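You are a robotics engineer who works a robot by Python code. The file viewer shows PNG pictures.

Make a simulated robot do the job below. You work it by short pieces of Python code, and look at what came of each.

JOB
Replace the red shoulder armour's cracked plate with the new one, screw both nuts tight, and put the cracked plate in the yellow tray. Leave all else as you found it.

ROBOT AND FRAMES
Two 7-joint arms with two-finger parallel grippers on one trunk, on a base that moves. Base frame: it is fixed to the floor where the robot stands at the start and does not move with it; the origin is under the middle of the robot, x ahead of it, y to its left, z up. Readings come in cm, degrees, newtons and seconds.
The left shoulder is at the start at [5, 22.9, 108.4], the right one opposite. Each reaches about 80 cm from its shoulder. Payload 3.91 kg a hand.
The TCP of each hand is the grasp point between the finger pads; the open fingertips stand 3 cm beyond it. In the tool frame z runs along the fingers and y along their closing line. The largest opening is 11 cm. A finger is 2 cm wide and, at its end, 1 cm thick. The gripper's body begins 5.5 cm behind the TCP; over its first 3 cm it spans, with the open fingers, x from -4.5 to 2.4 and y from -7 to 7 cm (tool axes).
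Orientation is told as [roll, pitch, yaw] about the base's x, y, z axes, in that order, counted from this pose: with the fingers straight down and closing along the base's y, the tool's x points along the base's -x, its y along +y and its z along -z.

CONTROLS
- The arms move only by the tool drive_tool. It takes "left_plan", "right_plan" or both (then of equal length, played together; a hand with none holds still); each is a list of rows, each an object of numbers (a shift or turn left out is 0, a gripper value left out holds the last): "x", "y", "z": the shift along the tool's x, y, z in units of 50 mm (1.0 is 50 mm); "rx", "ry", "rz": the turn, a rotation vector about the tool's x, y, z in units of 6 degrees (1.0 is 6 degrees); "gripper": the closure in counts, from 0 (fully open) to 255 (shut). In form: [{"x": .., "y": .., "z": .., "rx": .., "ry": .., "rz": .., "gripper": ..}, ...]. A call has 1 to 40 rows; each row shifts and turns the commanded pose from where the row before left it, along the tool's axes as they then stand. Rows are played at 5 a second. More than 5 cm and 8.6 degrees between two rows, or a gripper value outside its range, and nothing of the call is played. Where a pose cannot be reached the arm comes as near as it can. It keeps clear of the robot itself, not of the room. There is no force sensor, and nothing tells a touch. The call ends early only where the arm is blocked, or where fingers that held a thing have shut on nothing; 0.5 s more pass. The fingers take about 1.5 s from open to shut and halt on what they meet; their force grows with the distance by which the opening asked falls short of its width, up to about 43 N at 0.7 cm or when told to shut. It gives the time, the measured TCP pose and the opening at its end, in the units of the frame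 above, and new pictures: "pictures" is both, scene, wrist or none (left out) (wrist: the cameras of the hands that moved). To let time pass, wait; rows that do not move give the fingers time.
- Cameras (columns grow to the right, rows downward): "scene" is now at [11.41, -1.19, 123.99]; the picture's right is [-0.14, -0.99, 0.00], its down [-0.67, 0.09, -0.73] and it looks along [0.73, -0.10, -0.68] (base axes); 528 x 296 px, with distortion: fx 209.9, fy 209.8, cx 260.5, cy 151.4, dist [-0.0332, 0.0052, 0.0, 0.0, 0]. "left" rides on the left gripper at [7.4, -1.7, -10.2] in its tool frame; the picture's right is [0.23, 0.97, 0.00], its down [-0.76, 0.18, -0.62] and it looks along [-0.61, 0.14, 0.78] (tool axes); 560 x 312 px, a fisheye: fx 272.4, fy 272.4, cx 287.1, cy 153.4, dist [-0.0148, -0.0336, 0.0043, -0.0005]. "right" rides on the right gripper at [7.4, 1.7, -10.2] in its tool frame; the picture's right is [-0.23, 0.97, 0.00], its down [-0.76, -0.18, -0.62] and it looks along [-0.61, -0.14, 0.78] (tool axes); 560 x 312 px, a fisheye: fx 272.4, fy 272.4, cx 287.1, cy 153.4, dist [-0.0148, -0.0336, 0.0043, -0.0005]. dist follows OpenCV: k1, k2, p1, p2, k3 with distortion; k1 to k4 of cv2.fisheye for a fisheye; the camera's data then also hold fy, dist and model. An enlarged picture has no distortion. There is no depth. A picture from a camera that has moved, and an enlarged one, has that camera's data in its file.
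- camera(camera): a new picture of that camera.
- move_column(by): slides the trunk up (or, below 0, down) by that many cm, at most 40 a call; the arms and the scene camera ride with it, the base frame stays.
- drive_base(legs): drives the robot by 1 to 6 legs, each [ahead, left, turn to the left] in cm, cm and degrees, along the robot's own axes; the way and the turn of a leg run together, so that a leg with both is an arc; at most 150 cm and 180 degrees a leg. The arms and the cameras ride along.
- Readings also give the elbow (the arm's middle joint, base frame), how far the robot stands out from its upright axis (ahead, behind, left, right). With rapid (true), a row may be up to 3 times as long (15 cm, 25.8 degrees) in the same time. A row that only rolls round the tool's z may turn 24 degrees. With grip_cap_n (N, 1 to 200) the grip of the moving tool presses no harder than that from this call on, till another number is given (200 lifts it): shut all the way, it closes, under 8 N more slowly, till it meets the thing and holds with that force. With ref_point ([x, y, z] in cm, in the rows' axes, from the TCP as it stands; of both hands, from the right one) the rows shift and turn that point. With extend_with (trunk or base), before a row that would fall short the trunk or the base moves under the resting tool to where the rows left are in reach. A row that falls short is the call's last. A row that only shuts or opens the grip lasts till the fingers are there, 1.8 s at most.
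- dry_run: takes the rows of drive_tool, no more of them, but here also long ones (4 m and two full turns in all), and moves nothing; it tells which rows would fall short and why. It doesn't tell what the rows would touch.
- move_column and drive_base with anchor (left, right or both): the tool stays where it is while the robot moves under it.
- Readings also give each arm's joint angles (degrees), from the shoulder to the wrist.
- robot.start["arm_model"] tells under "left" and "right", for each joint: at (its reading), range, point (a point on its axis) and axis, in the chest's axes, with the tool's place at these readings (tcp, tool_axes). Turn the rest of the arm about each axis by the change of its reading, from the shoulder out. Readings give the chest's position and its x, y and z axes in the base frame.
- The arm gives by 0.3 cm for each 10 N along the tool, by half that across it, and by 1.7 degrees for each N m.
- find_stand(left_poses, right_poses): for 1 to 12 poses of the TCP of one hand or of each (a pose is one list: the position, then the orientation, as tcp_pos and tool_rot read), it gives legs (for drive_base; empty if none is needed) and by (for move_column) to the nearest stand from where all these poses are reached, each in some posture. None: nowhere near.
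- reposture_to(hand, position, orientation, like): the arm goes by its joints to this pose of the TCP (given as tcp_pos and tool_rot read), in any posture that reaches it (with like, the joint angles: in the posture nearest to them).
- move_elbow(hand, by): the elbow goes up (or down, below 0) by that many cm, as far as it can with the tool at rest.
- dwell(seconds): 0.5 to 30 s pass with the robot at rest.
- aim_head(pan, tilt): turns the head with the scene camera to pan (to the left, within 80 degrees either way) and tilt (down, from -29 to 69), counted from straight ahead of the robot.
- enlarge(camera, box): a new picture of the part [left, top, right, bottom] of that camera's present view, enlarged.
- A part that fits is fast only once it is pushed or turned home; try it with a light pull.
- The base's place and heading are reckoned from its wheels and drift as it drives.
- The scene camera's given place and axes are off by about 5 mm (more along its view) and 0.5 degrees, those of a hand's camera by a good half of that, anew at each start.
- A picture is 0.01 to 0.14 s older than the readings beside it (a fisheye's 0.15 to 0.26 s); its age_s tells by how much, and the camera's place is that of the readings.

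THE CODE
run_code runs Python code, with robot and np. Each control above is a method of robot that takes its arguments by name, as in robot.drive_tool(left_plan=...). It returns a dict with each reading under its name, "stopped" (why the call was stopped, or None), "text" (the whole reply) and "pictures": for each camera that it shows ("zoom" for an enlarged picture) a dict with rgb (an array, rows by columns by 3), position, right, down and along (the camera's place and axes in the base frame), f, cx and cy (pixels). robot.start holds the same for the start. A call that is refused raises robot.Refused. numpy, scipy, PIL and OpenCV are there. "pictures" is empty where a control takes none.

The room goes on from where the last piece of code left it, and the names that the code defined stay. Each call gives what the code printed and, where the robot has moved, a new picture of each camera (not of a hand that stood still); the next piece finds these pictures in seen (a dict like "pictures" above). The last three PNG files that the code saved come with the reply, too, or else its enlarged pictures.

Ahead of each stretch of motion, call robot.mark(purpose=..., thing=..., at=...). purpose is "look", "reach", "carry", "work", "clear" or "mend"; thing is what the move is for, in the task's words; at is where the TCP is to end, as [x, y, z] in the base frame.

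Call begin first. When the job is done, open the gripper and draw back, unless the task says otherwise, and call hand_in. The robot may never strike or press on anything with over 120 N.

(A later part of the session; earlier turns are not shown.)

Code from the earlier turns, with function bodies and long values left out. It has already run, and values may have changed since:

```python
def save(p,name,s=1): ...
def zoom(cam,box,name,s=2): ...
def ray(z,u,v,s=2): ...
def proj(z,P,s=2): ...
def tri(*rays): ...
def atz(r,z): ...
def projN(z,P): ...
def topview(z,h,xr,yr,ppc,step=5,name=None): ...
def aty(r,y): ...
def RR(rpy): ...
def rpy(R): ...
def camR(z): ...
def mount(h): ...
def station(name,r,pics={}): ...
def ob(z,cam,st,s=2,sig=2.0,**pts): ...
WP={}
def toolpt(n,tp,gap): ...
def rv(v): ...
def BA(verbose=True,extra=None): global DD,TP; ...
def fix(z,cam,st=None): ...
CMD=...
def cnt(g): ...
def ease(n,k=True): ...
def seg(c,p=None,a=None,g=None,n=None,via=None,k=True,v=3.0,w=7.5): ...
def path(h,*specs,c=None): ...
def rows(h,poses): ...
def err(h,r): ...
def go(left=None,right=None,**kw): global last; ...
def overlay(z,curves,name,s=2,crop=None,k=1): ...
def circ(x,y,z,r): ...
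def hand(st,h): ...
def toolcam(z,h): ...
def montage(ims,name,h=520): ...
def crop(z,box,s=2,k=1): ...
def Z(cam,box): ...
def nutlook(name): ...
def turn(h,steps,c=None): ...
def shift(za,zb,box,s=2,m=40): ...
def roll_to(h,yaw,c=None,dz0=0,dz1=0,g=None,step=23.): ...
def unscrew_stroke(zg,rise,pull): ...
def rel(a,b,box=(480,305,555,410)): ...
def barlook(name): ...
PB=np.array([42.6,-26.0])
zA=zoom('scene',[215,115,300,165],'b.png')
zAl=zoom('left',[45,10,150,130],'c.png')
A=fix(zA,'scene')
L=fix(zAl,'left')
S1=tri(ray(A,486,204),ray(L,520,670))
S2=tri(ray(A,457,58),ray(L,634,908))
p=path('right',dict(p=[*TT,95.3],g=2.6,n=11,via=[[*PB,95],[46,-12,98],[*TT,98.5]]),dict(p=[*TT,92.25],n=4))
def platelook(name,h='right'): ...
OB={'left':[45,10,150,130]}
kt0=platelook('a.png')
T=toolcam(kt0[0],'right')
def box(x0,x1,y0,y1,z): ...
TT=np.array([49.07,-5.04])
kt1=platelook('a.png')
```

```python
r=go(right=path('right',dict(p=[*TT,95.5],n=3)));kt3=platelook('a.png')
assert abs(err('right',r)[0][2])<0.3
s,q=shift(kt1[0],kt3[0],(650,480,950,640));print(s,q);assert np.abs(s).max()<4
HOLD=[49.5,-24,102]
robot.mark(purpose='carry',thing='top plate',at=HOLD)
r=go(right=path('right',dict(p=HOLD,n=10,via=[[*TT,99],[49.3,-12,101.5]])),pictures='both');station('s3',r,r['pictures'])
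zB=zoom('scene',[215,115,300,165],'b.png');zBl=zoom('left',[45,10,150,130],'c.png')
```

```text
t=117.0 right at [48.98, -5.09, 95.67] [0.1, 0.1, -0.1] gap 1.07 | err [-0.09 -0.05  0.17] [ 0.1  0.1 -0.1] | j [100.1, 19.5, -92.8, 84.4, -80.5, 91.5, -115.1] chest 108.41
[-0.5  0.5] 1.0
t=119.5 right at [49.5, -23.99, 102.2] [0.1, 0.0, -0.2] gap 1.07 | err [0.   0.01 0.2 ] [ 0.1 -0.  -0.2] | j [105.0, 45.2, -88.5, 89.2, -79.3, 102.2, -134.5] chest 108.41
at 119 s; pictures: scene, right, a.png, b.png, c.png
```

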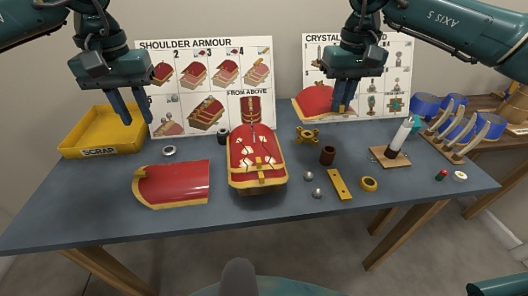

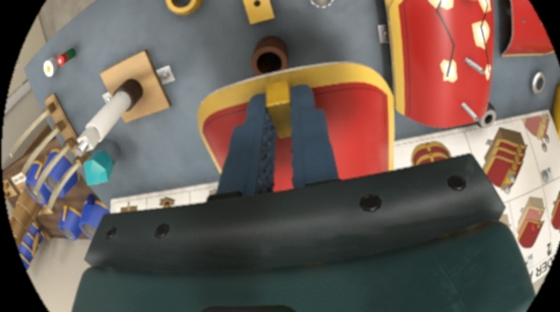

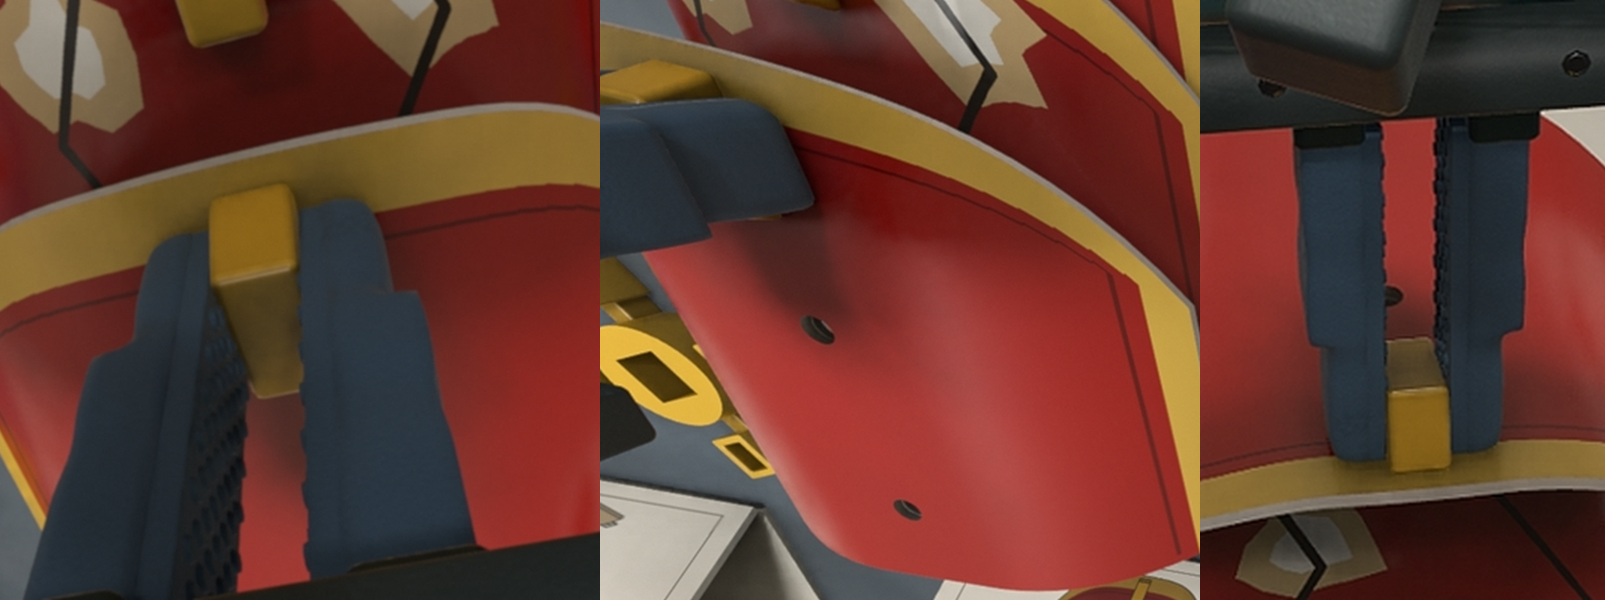

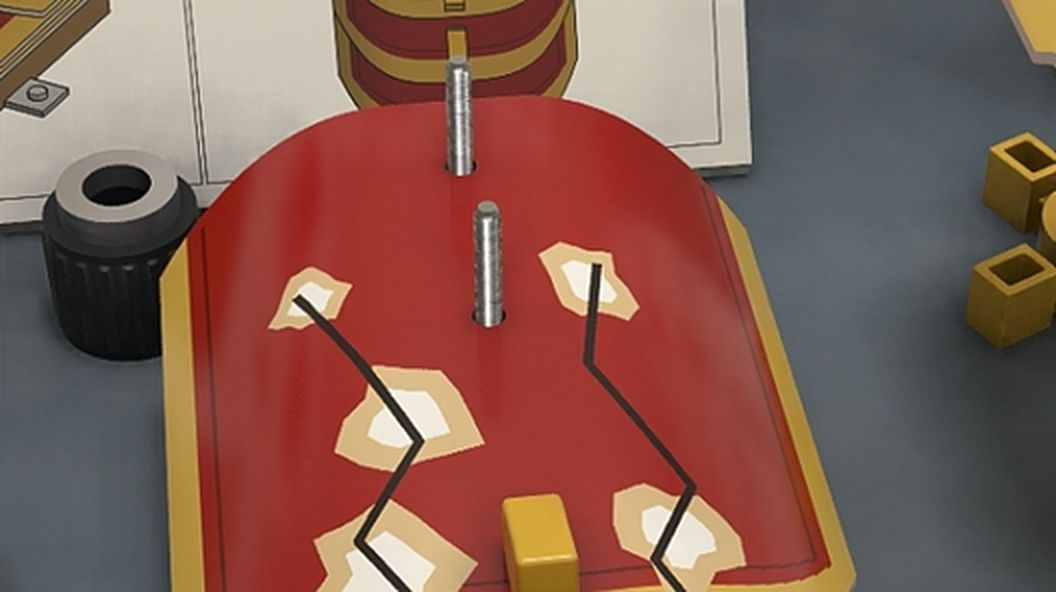

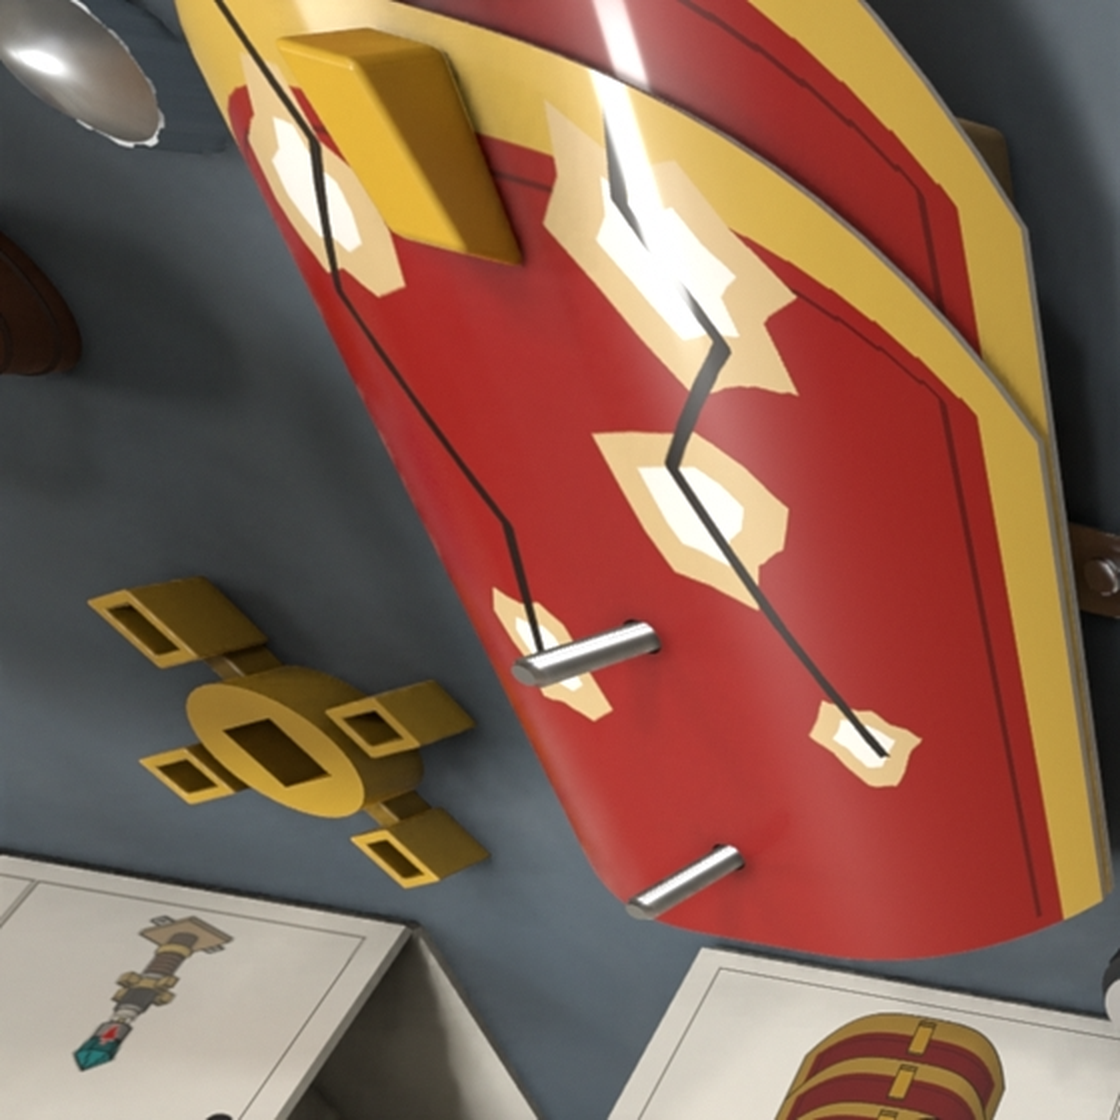

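```python
zTl=zoom('left',[345,130,470,220],'a.png');zTs=zoom('scene',[50,95,160,165],'b.png')
OB['right']=[415,25,508,125]
zBr=zoom('right',OB['right'],'c.png')
```

```text
at 119 s; pictures: a.png, b.png, c.png
```

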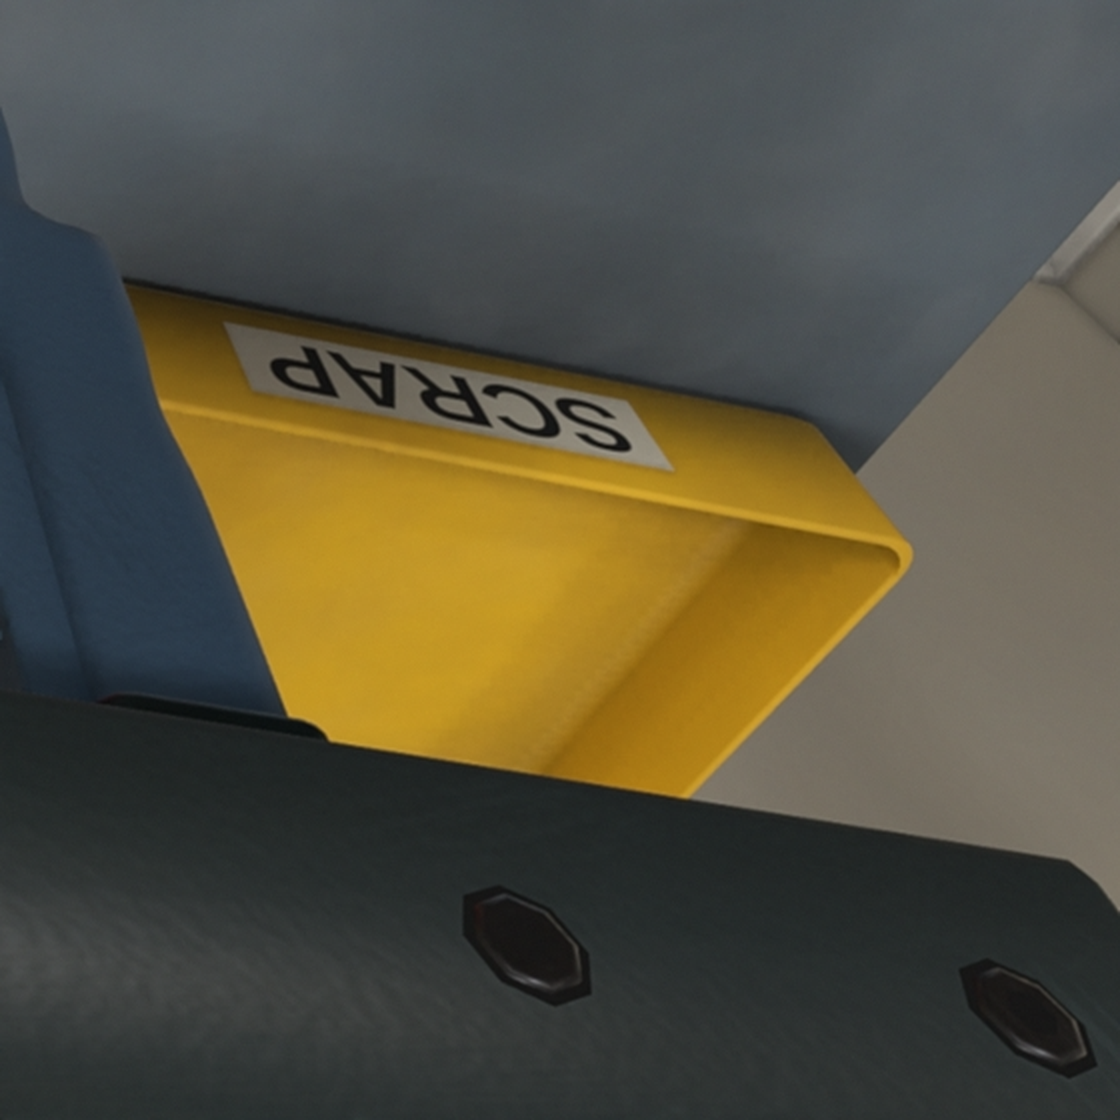

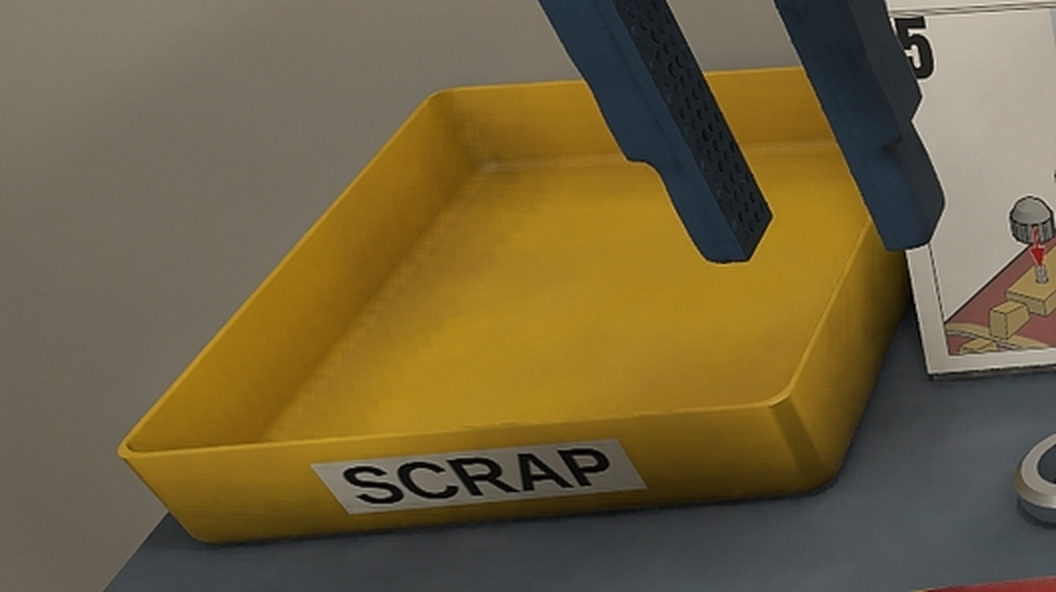

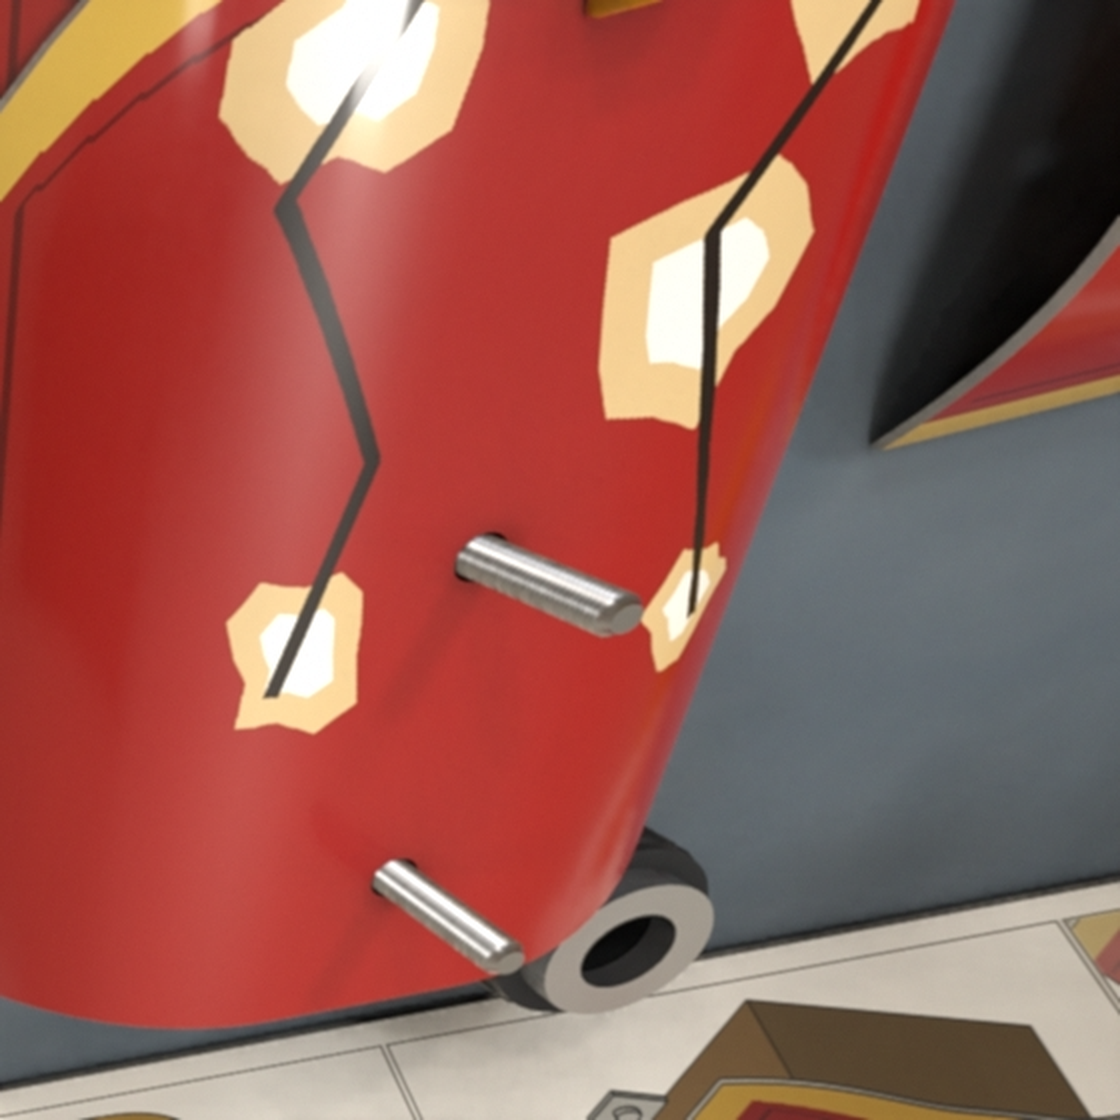

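```python
A=fix(zTs,'scene');L=fix(zTl,'left')
print('label TL',tri(ray(A,310,463),ray(L,674,471)),'BR',tri(ray(A,647,488),ray(L,222,321)))
c=tri(ray(A,121,452),ray(L,908,548));print('rim FL',c);h=c[0][2]
print('rim FR',atz(ray(A,785,400),h),'BL',atz(ray(A,436,90),h),'back',atz(ray(A,795,69),h),'bot FL',atz(ray(A,200,543),79.95),'bot FR',atz(ray(A,825,490),79.95),'floor BL',atz(ray(A,487,168),80.3),'card',atz(ray(A,930,377),79.95))
A=fix(zB,'scene');L=fix(zBl,'left');Rr=fix(zBr,'right')
print('S1',tri(ray(A,486,206),ray(L,522,671),ray(Rr,626,615)),'S2',tri(ray(A,457,60),ray(L,636,909),ray(Rr,511,961)))
print('H1',tri(ray(A,489,316),ray(L,644,636),ray(Rr,480,557)),'H2',tri(ray(A,460,167),ray(L,730,857),ray(Rr,394,877)))
print('tab FL',tri(ray(A,517,556),ray(L,353,66)),'BL',tri(ray(A,504,498),ray(L,458,254)),'FR',tri(ray(A,575,552),ray(L,278,41)))
MTB=np.array([45.1,-5.1])
for pit in(-10,-14,-18):
    test=path('left',dict(p=[*MTB,92],a=[0,pit,0],n=4),dict(p=[*MTB,97],n=1),dict(p=[55,36,98],n=4),dict(p=[67,40,94],n=3),dict(p=[67,40,87.4],n=2))
    print(pit,RR([0,pit,0])[:,2],robot.dry_run(left_plan=rows('left',test))['text'])
```

```text
label TL (array([62.42, 45.22, 83.7 ]), array([0.02, 0.02])) BR (array([62.51, 35.35, 81.19]), array([0., 0.]))
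rim FL (array([62.57, 50.59, 84.71]), array([0.03, 0.03]))
rim FR [62.45 29.24 84.71] BL [86.84 50.79 84.71] back [86.72 35.72 84.71] bot FL [63.08 51.19 79.95] bot FR [62.98 29.81 79.95] floor BL [87.5 51.1 80.3] card [69.38 27.53 79.95]
S1 (array([53.3 , -5.2 , 91.58]), array([0.11, 0.1 , 0.09])) S2 (array([58.92, -5.18, 91.58]), array([0.08, 0.07, 0.07]))
H1 (array([53.37, -5.19, 88.49]), array([0.07, 0.08, 0.07])) H2 (array([58.98, -5.18, 88.51]), array([0.08, 0.06, 0.05]))
tab FL (array([43.93, -4.52, 90.46]), array([0.02, 0.02])) BL (array([46.25, -4.59, 89.84]), array([0.04, 0.04])) FR (array([43.91, -5.61, 90.4 ]), array([0.06, 0.06]))
-10 [ 0.17364818  0.         -0.98480775] left hand would fall short: row 12, 13, 14 (row 12: joint 7 at its end (1 is at the shoulder); short by 4.0 cm and 0.0 degrees; no clear posture reaches the last pose from here; it does with the base 10.0 cm ahead and 0.0 to the left; it does with the tool turned by [0.0, -15.0, 0.0] degrees about the base axes; with extend_with the robot looks for a place from which the rows are in reach)
-14 [ 0.2419219   0.         -0.97029573] left hand would fall short: row 12, 13, 14 (row 12: joint 7 at its end (1 is at the shoulder); short by 2.7 cm and 0.0 degrees; another posture of the arm reaches the last pose; with extend_with the robot looks for a place from which the rows are in reach)
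-18 [ 0.30901699  0.         -0.95105652] left hand would fall short: row 12, 13, 14 (row 12: joint 7 at its end (1 is at the shoulder); short by 1.6 cm and 0.0 degrees; another posture of the arm reaches the last pose; with extend_with the robot looks for a place from which the rows are in reach)
at 119 s; pictures: scene
```

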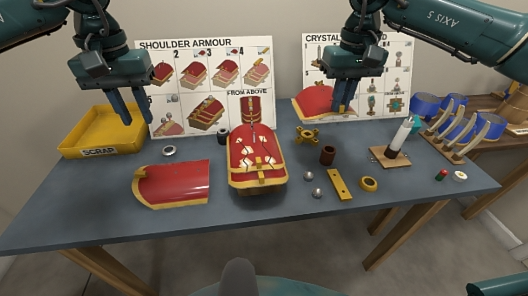

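```python
for pit in(8,12,15):
    test=path('left',dict(p=[*MTB,92],a=[0,pit,180],n=8),dict(p=[*MTB,97],n=1),dict(p=[52,36,98],n=5),dict(p=[67,39.5,94],n=4),dict(p=[67,39.5,87.4],n=2),dict(p=[65,39,94],n=2),dict(p=[49.1,23.7,87.2],a=[0,0,91],n=5),dict(p=[49,23.7,99],n=2),dict(p=[*MTB,97],a=[0,0,180],n=5),dict(p=[*MTB,92],n=1))
    print(pit,robot.dry_run(left_plan=rows('left',test))['text'])
```

```text
8 left hand would fall short: row 18, 19, 20 (row 18: joint 4 at its end (1 is at the shoulder); short by 0.8 cm and 0.0 degrees; another posture of the arm reaches the last pose; with extend_with the robot looks for a place from which the rows are in reach)
12 every row is in reach
15 every row is in reach
at 119 s; pictures: scene
```

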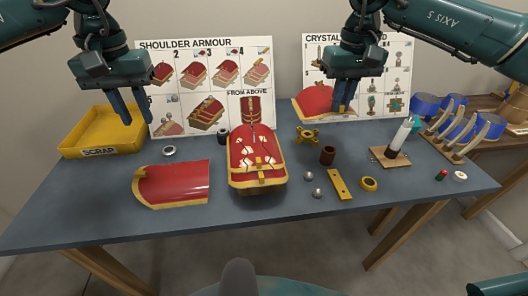

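```python
CT=np.array([44.6,-5.1])
robot.mark(purpose='reach',thing='cracked plate',at=[*CT,91.9])
p=path('left',dict(p=[44.3,-5.1,95.5],a=[0,12,176],g=2.8,n=21,k=False,via=[[46,8,103],[44,-5.1,101]]),dict(p=[*CT,92.3],a=[0,12,180],n=4))
r=go(left=p,pictures='wrist')
def platelookL(name):
    a=Z('left',[195,0,385,190]);b=Z('right',OB['right']);c=Z('scene',[215,115,300,165])
    montage([crop(a,(150,150,970,970)),crop(b,(0,0,1120,1120)),crop(c,(100,0,900,592),k=2)],name,h=540);return a,b,c
kc0=platelookL('a.png')
def hpose(h,r): return np.array(r[h+'_tcp_pos'],float),RR(r[h+'_tool_rot'])
def cam_at(z,h,p,R):
    T=toolcam(z,h);w=dict(T);w.update(position=p+R@T['position'],right=R@T['right'],down=R@T['down'],along=R@T['along']);return w
Lc=cam_at(kc0[0],'left',CMD['left']['p'],RR(CMD['left']['a']))
def tabwire(x,y,z): return [[x-1.16,y-.58,z],[x-1.16,y+.58,z],[x+1.16,y+.58,z-.56],[x+1.16,y-.58,z-.56],[x-1.16,y-.58,z]]
overlay(Lc,[tabwire(45.1,-5.1,90.4)]+[[WP[n]] for n in('crLk2','w3','crRk','crLk')],'b.png')
```

```text
t=124.8 left at [44.75, -5.02, 92.23] [0.0, 12.0, -179.8] gap 2.99 | err [ 0.15  0.08 -0.07] [-0.  -0.   0.2] | j [108.5, 4.7, -106.3, 91.3, -83.6, 74.3, 85.0] chest 108.4
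at 125 s; pictures: scene, left, a.png, b.png
```

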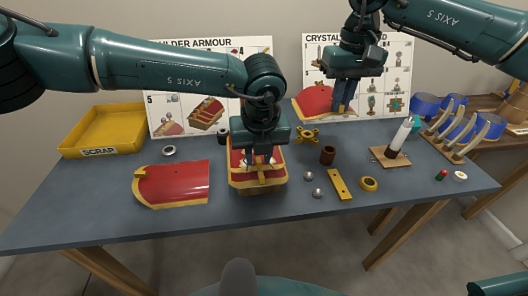

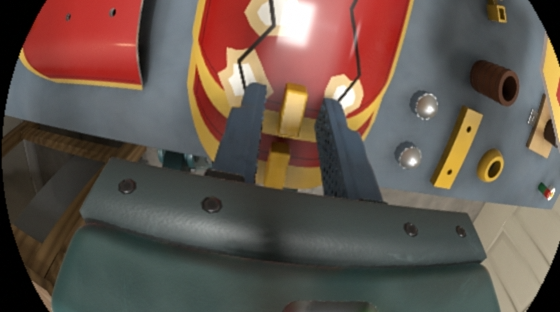

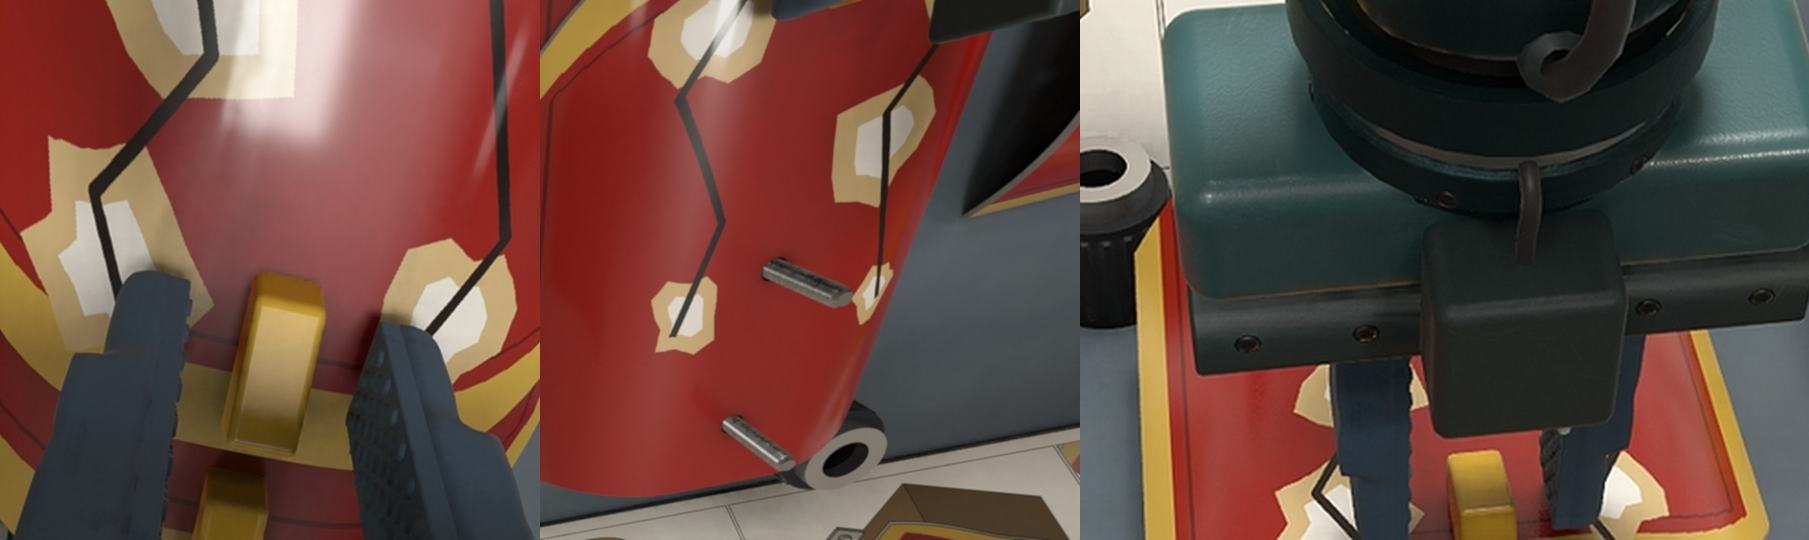

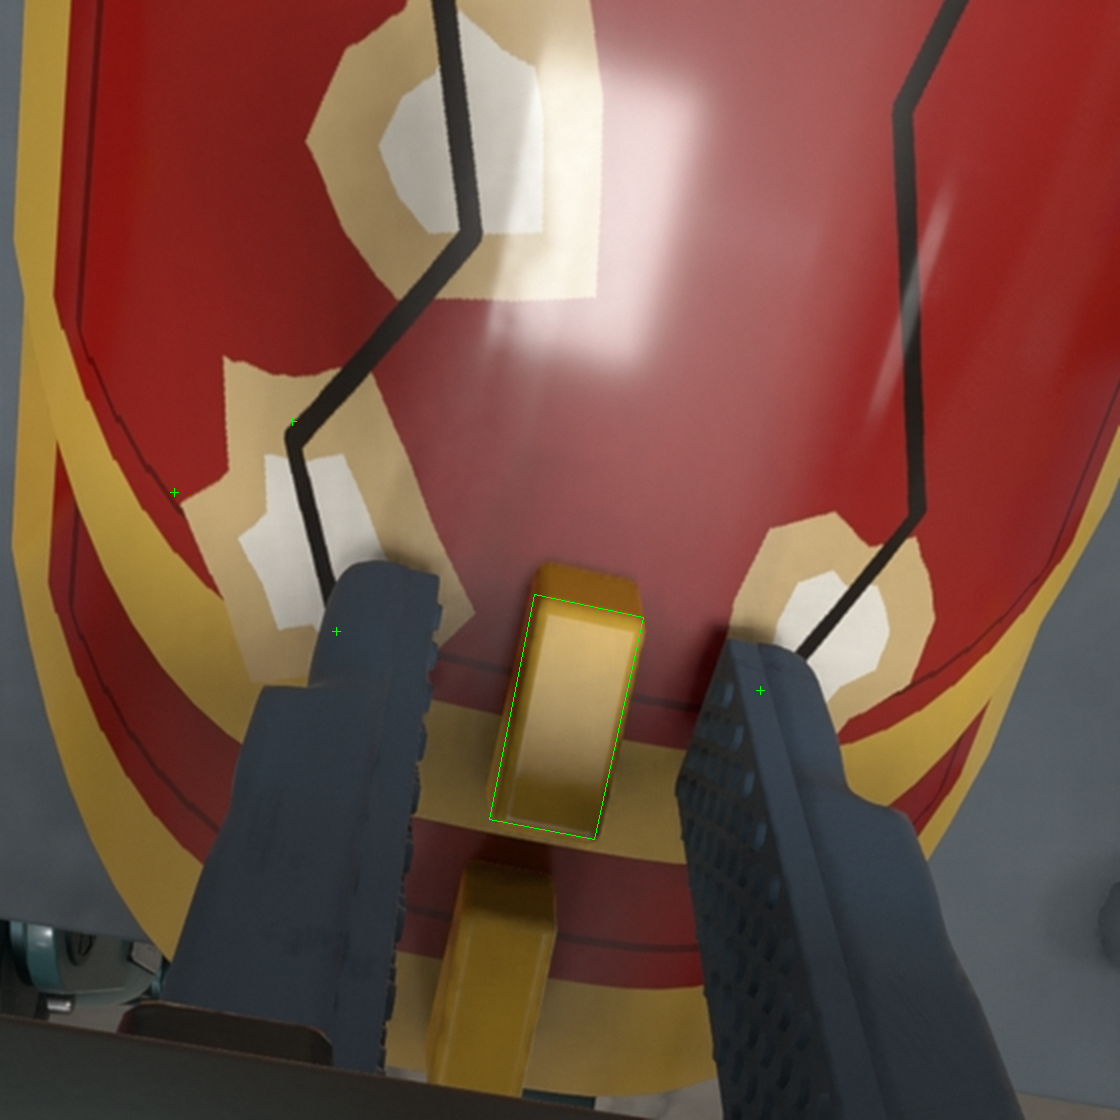

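```python
def platelookL(name):
    a=Z('left',[160,0,400,200]);b=Z('right',OB['right']);c=Z('scene',[205,125,310,190])
    montage([crop(a,(0,0,1120,1120)),crop(b,(0,0,1120,1120)),crop(c,(150,0,900,592),k=2)],name,h=540);return a,b,c
go(left=path('left',dict(p=[*CT,91.92],g=2.2,n=1),dict(g=0,n=1)));kc1=platelookL('a.png')
robot.mark(purpose='carry',thing='cracked plate',at=[*CT,96.0])
r=go(left=path('left',dict(p=[*CT,94.4],n=5)));kc2=platelookL('b.png')
```

```text
t=125.5 left at [44.66, -5.06, 91.85] [0.0, 12.1, -179.8] gap 1.09 | err [ 0.06  0.04 -0.07] [ 0.  -0.1  0.2] | j [108.1, 4.6, -106.5, 91.4, -84.0, 73.9, 85.2] chest 108.4
t=126.8 left at [44.68, -5.28, 94.41] [0.0, 12.0, -179.8] gap 1.09 | err [ 0.08 -0.18  0.01] [-0.  -0.   0.2] | j [110.2, 5.0, -104.5, 90.6, -81.6, 76.4, 83.8] chest 108.4
at 127 s; pictures: scene, left, a.png, b.png
```

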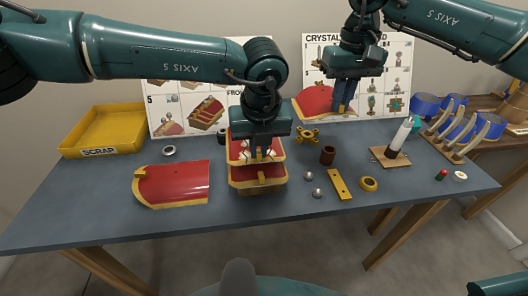

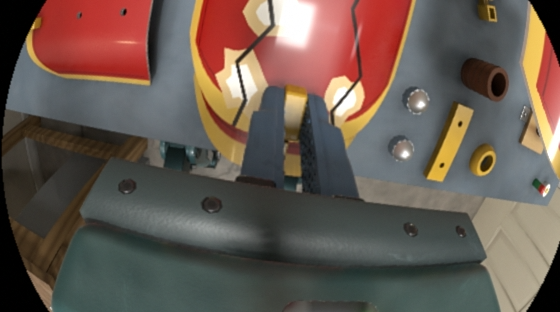

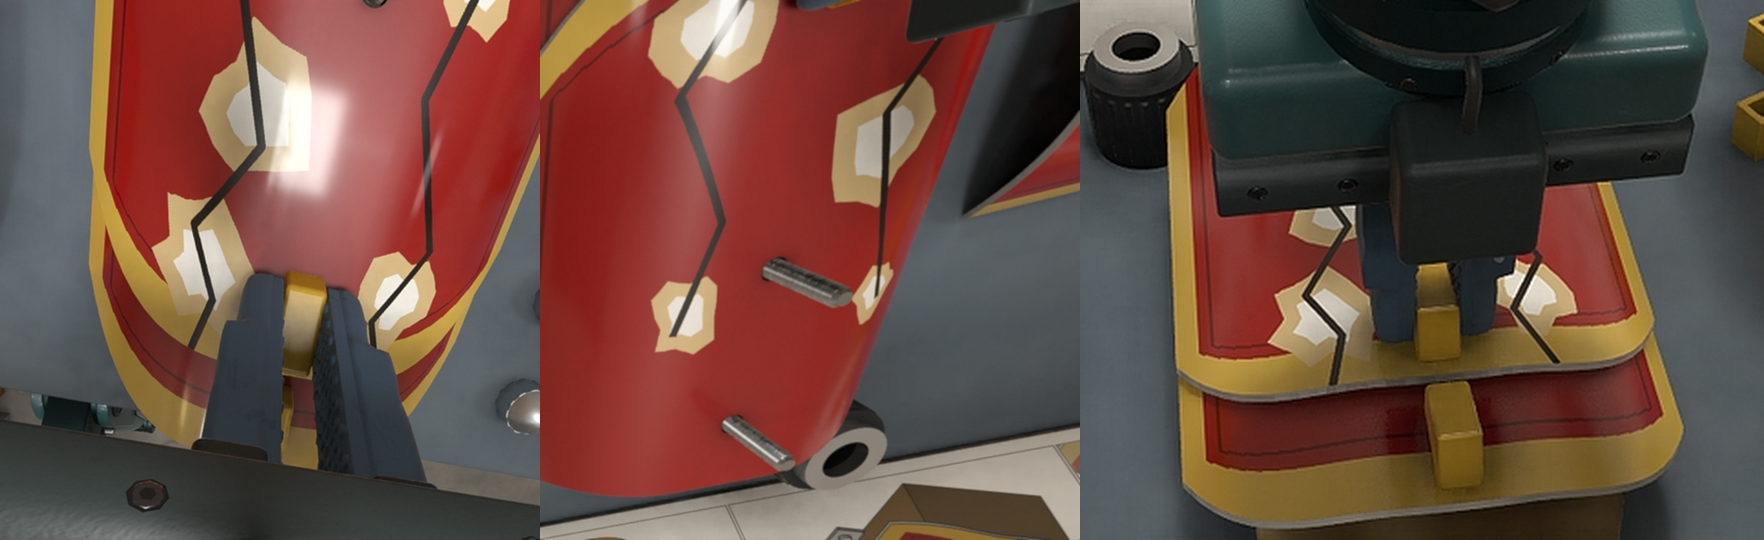

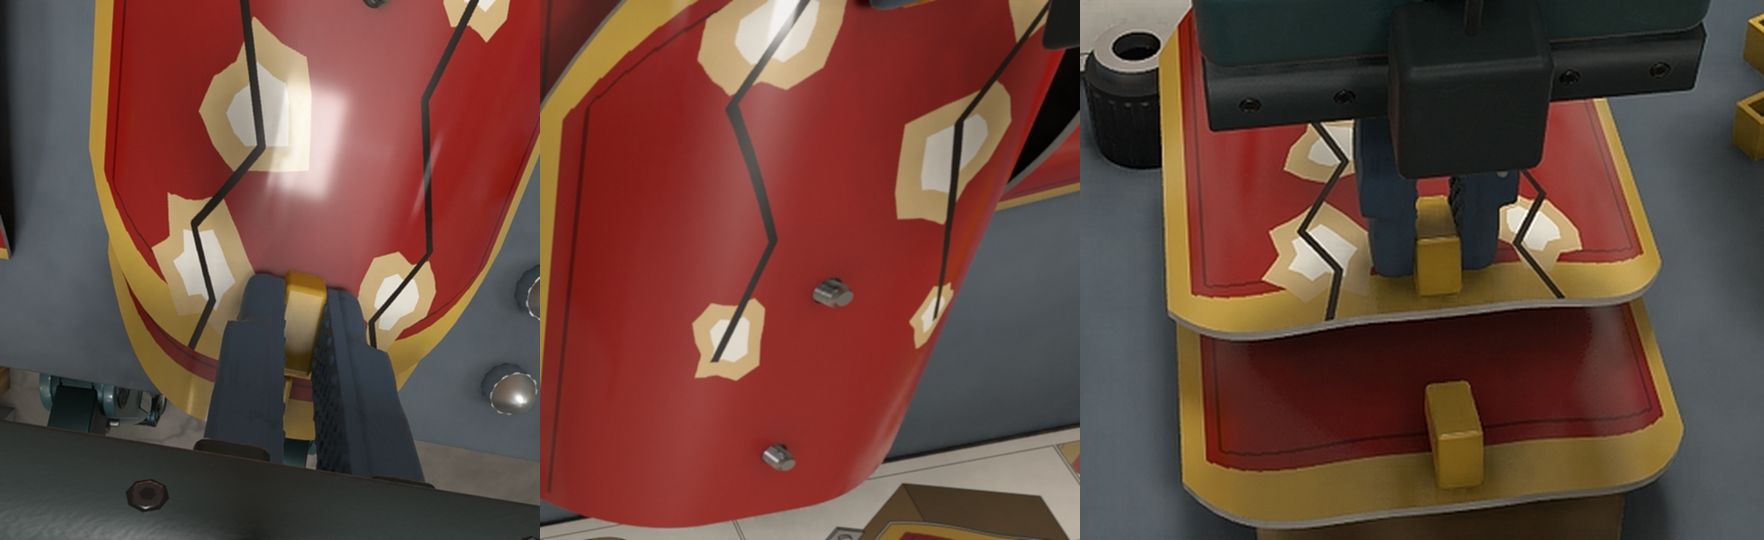

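```python
r=go(left=path('left',dict(p=[*CT,95.65],n=3)));kc3=platelookL('a.png')
s,q=shift(kc1[0],kc3[0],(400,30,650,380));print(s,q);assert np.abs(s).max()<5
TR=np.array([66.3,40.0])
robot.mark(purpose='carry',thing='cracked plate',at=[*TR,87.7])
p=path('left',dict(p=[52,38,99],n=17,via=[[*CT,102],[*CT,103],[45,5,102],[46,33,100]]),dict(p=[*TR,89.0],n=10,via=[[56,40.5,98],[66,40,96],[*TR,96],[*TR,94]]))
for q in p: print(q['p'].round(1),end=' ')
print(robot.dry_run(left_plan=rows('left',p))['text'])
r=go(left=p)
zT=zoom('scene',[50,85,170,165],'b.png')
zC=Z('scene',[215,115,300,165]);zCr=Z('right',OB['right']);zC2=Z('scene',[205,125,310,190]);montage([crop(zC,(0,0,1056,592)),crop(zCr,(0,0,1120,1120))],'c.png',h=592)
```

```text
t=127.7 left at [44.58, -5.19, 95.46] [0.0, 12.0, -179.8] gap 1.08 | err [-0.02 -0.09 -0.19] [-0.  -0.   0.2] | j [111.1, 5.1, -103.5, 90.4, -80.7, 77.5, 83.4] chest 108.4
[0. 0.] 1.0
[44.6 -5.1 96.7] [44.6 -5.1 97.8] [44.6 -4.9 98.9] [44.6 -4.5 99.9] [ 44.7  -3.6 100.7] [ 44.7  -2.1 101.3] [ 44.9   0.2 101.6] [ 45.    3.4 101.7] [ 45.3   7.5 101.6] [ 45.7  12.3 101.4] [ 46.3  17.5 101. ] [ 47.   22.8 100.6] [ 47.9  27.6 100.2] [48.9 31.7 99.8] [49.9 34.8 99.4] [51.  36.9 99.2] [52. 38. 99.] [53.5 38.7 98.6] [55.9 39.3 98.1] [59.  39.7 97.4] [61.9 40.  96.7] [64.2 40.  95.9] [65.5 40.  94.9] [66.1 40.  93.7] [66.3 40.  92.1] [66.3 40.  90.5] [66.3 40.  89. ] every row is in reach
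Traceback (most recent call last):
  File "code39", line 9, in <module>
    r=go(left=p)
  File "code11", line 40, in go
    r=robot.drive_tool(**{h+'_plan':rows(h,P[h]) for h in P},**kw);last=r
Refused: row 11 steps farther than a row can; nothing moved
at 128 s; pictures: scene, left, a.png
```

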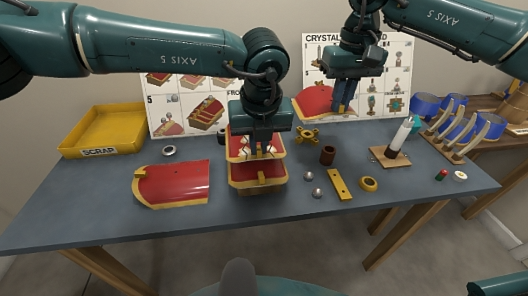

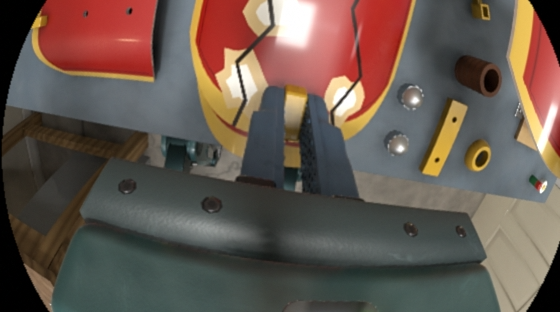

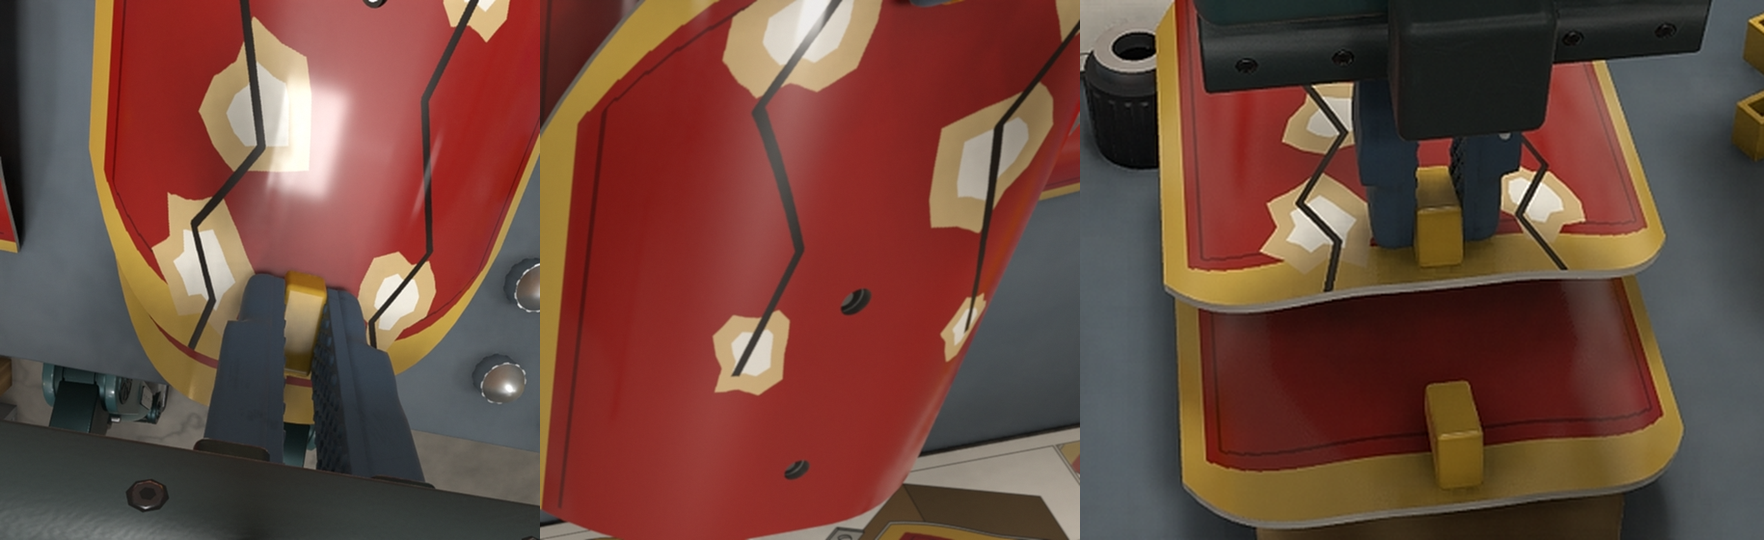

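```python
SB=[215,118,303,168];LB=[130,0,450,140]
kc3s=Z('scene',SB);kc3l=Z('left',LB);save(kc3l,'a.png',2)
p=path('left',dict(p=[52,38,99],n=19,k=False,via=[[*CT,102],[*CT,103],[45,5,102],[46,30,100]]),dict(p=[*TR,89.0],n=10,via=[[56,40.5,98],[66,40,96],[*TR,96],[*TR,94]]))
r=go(left=p)
zT=zoom('scene',[50,85,170,165],'b.png')
zC=Z('scene',[215,115,300,165]);zCr=Z('right',OB['right']);zC2=Z('scene',[205,125,310,190]);montage([crop(zC,(0,0,1056,592)),crop(zCr,(0,0,1120,1120))],'c.png',h=592)
```

```text
t=133.9 left at [66.43, 39.97, 88.79] [0.0, 12.0, -179.8] gap 1.08 | err [ 0.13 -0.03 -0.21] [-0.  -0.   0.2] | j [92.4, 30.8, -102.9, 29.6, -78.5, 74.1, -1.6] chest 108.34
at 134 s; pictures: scene, left, a.png, b.png, c.png
```

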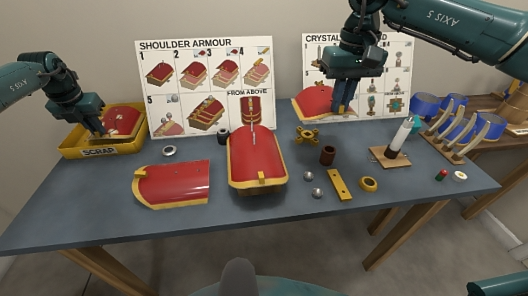

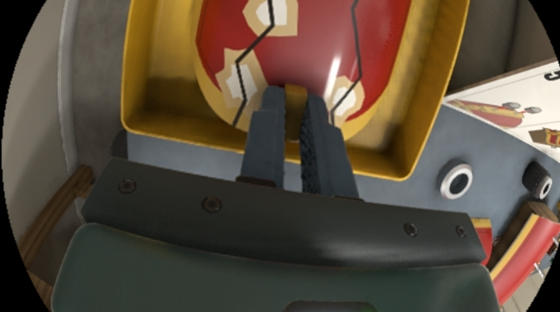

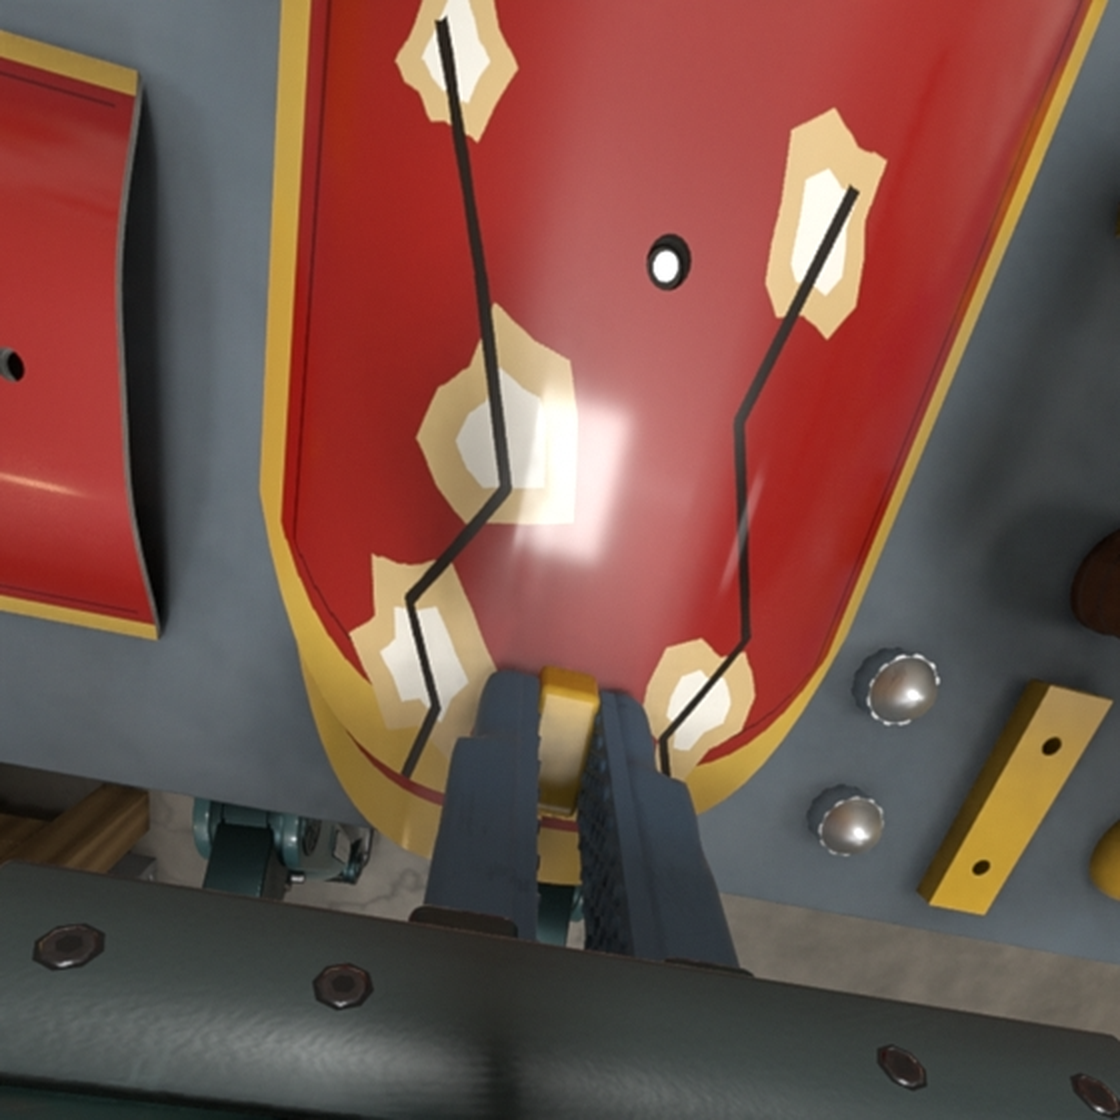

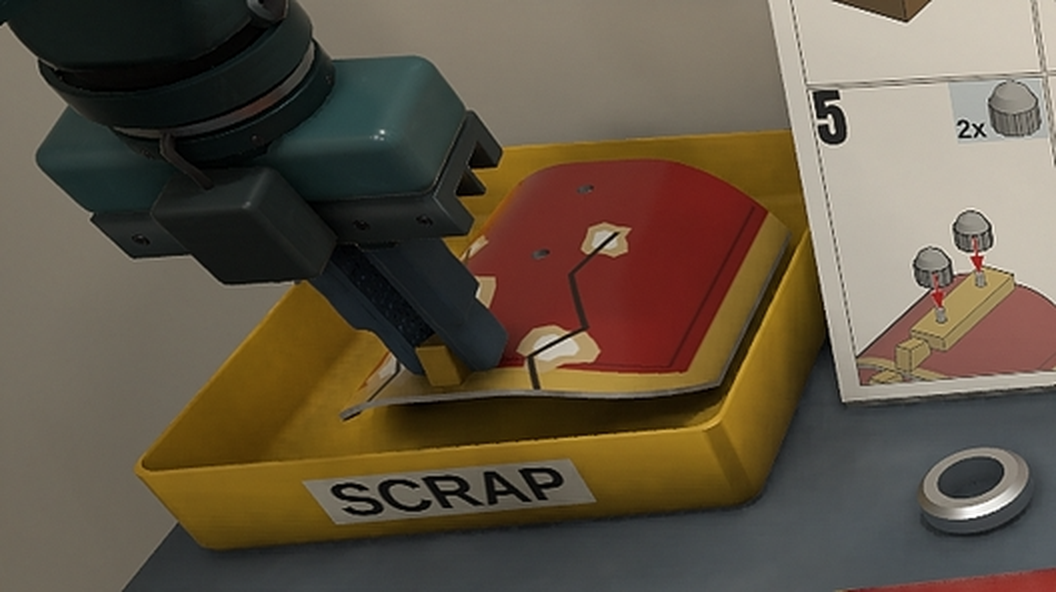

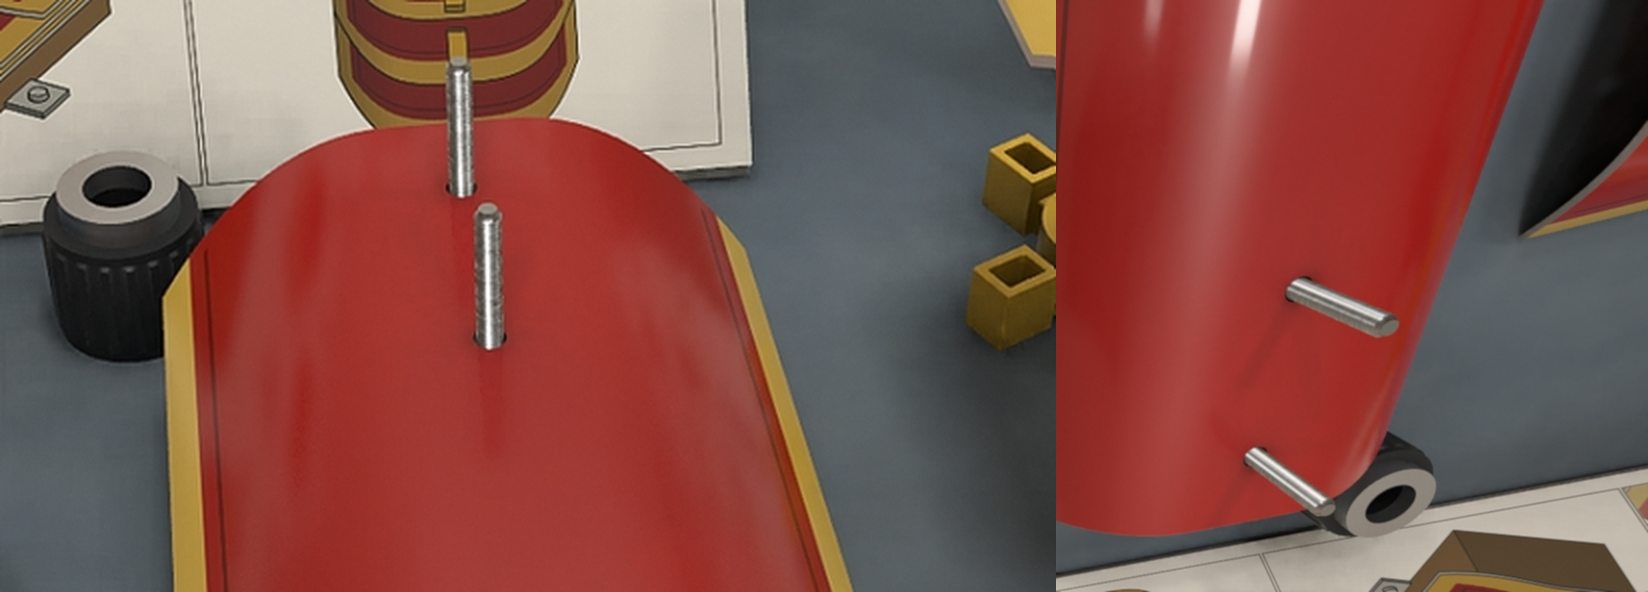

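```python
r=go(left=path('left',dict(p=[*TR,87.7],n=3)))
robot.mark(purpose='clear',thing='cracked plate',at=[65.6,40,91.5])
go(left=path('left',dict(g=2.8,n=1),dict(p=[65.6,40,91.5],n=3)))
zT=zoom('scene',[50,85,170,165],'b.png')
u=(WP['h1']-WP['h2'])[:2];u/=np.linalg.norm(u);NYAW=np.degrees(np.arctan2(u[1],u[0]));NT=WP['h1'][:2]+u*8.72;print(NT,NYAW,WP['h1'])
robot.mark(purpose='reach',thing='new plate',at=[*NT,87.5])
p=path('left',dict(p=[*(NT+u*0.4),90.5],a=[0,12,NYAW],n=12,k=False,via=[[62,37,95],[52,27,94]]),dict(p=[*NT,87.9],n=3))
r=go(left=p)
kn0=Z('left',LB);save(kn0,'a.png',2);kn0b=Z('left',[195,0,385,190]);montage([crop(kc0[0],(300,450,850,1000)),crop(kn0b,(300,450,850,1000))],'c.png',h=550)
```

```text
t=134.9 left at [66.46, 40.02, 87.95] [0.0, 12.2, -179.8] gap 1.08 | err [0.16 0.02 0.25] [ 0.  -0.2  0.2] | j [91.3, 30.9, -102.8, 29.8, -78.5, 72.8, -1.6] chest 108.41
t=136.4 left at [65.62, 40.07, 91.33] [0.0, 12.2, -179.8] gap 2.79 | err [ 0.02  0.07 -0.17] [ 0.  -0.2  0.2] | j [95.7, 34.2, -103.1, 36.2, -79.5, 75.8, 1.5] chest 108.41
[49.09785957 24.22401427] 90.91038488462654 [49.23640769 15.505115   84.10869773]
t=139.8 left at [49.21, 24.17, 87.85] [0.3, 11.8, 91.2] gap 2.79 | err [ 0.11 -0.05 -0.05] [0.2 0.3 0.2] | j [96.9, 52.1, -103.1, 94.0, -77.1, 74.5, -49.7] chest 108.37
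at 140 s; pictures: scene, left, b.png, a.png, c.png
```

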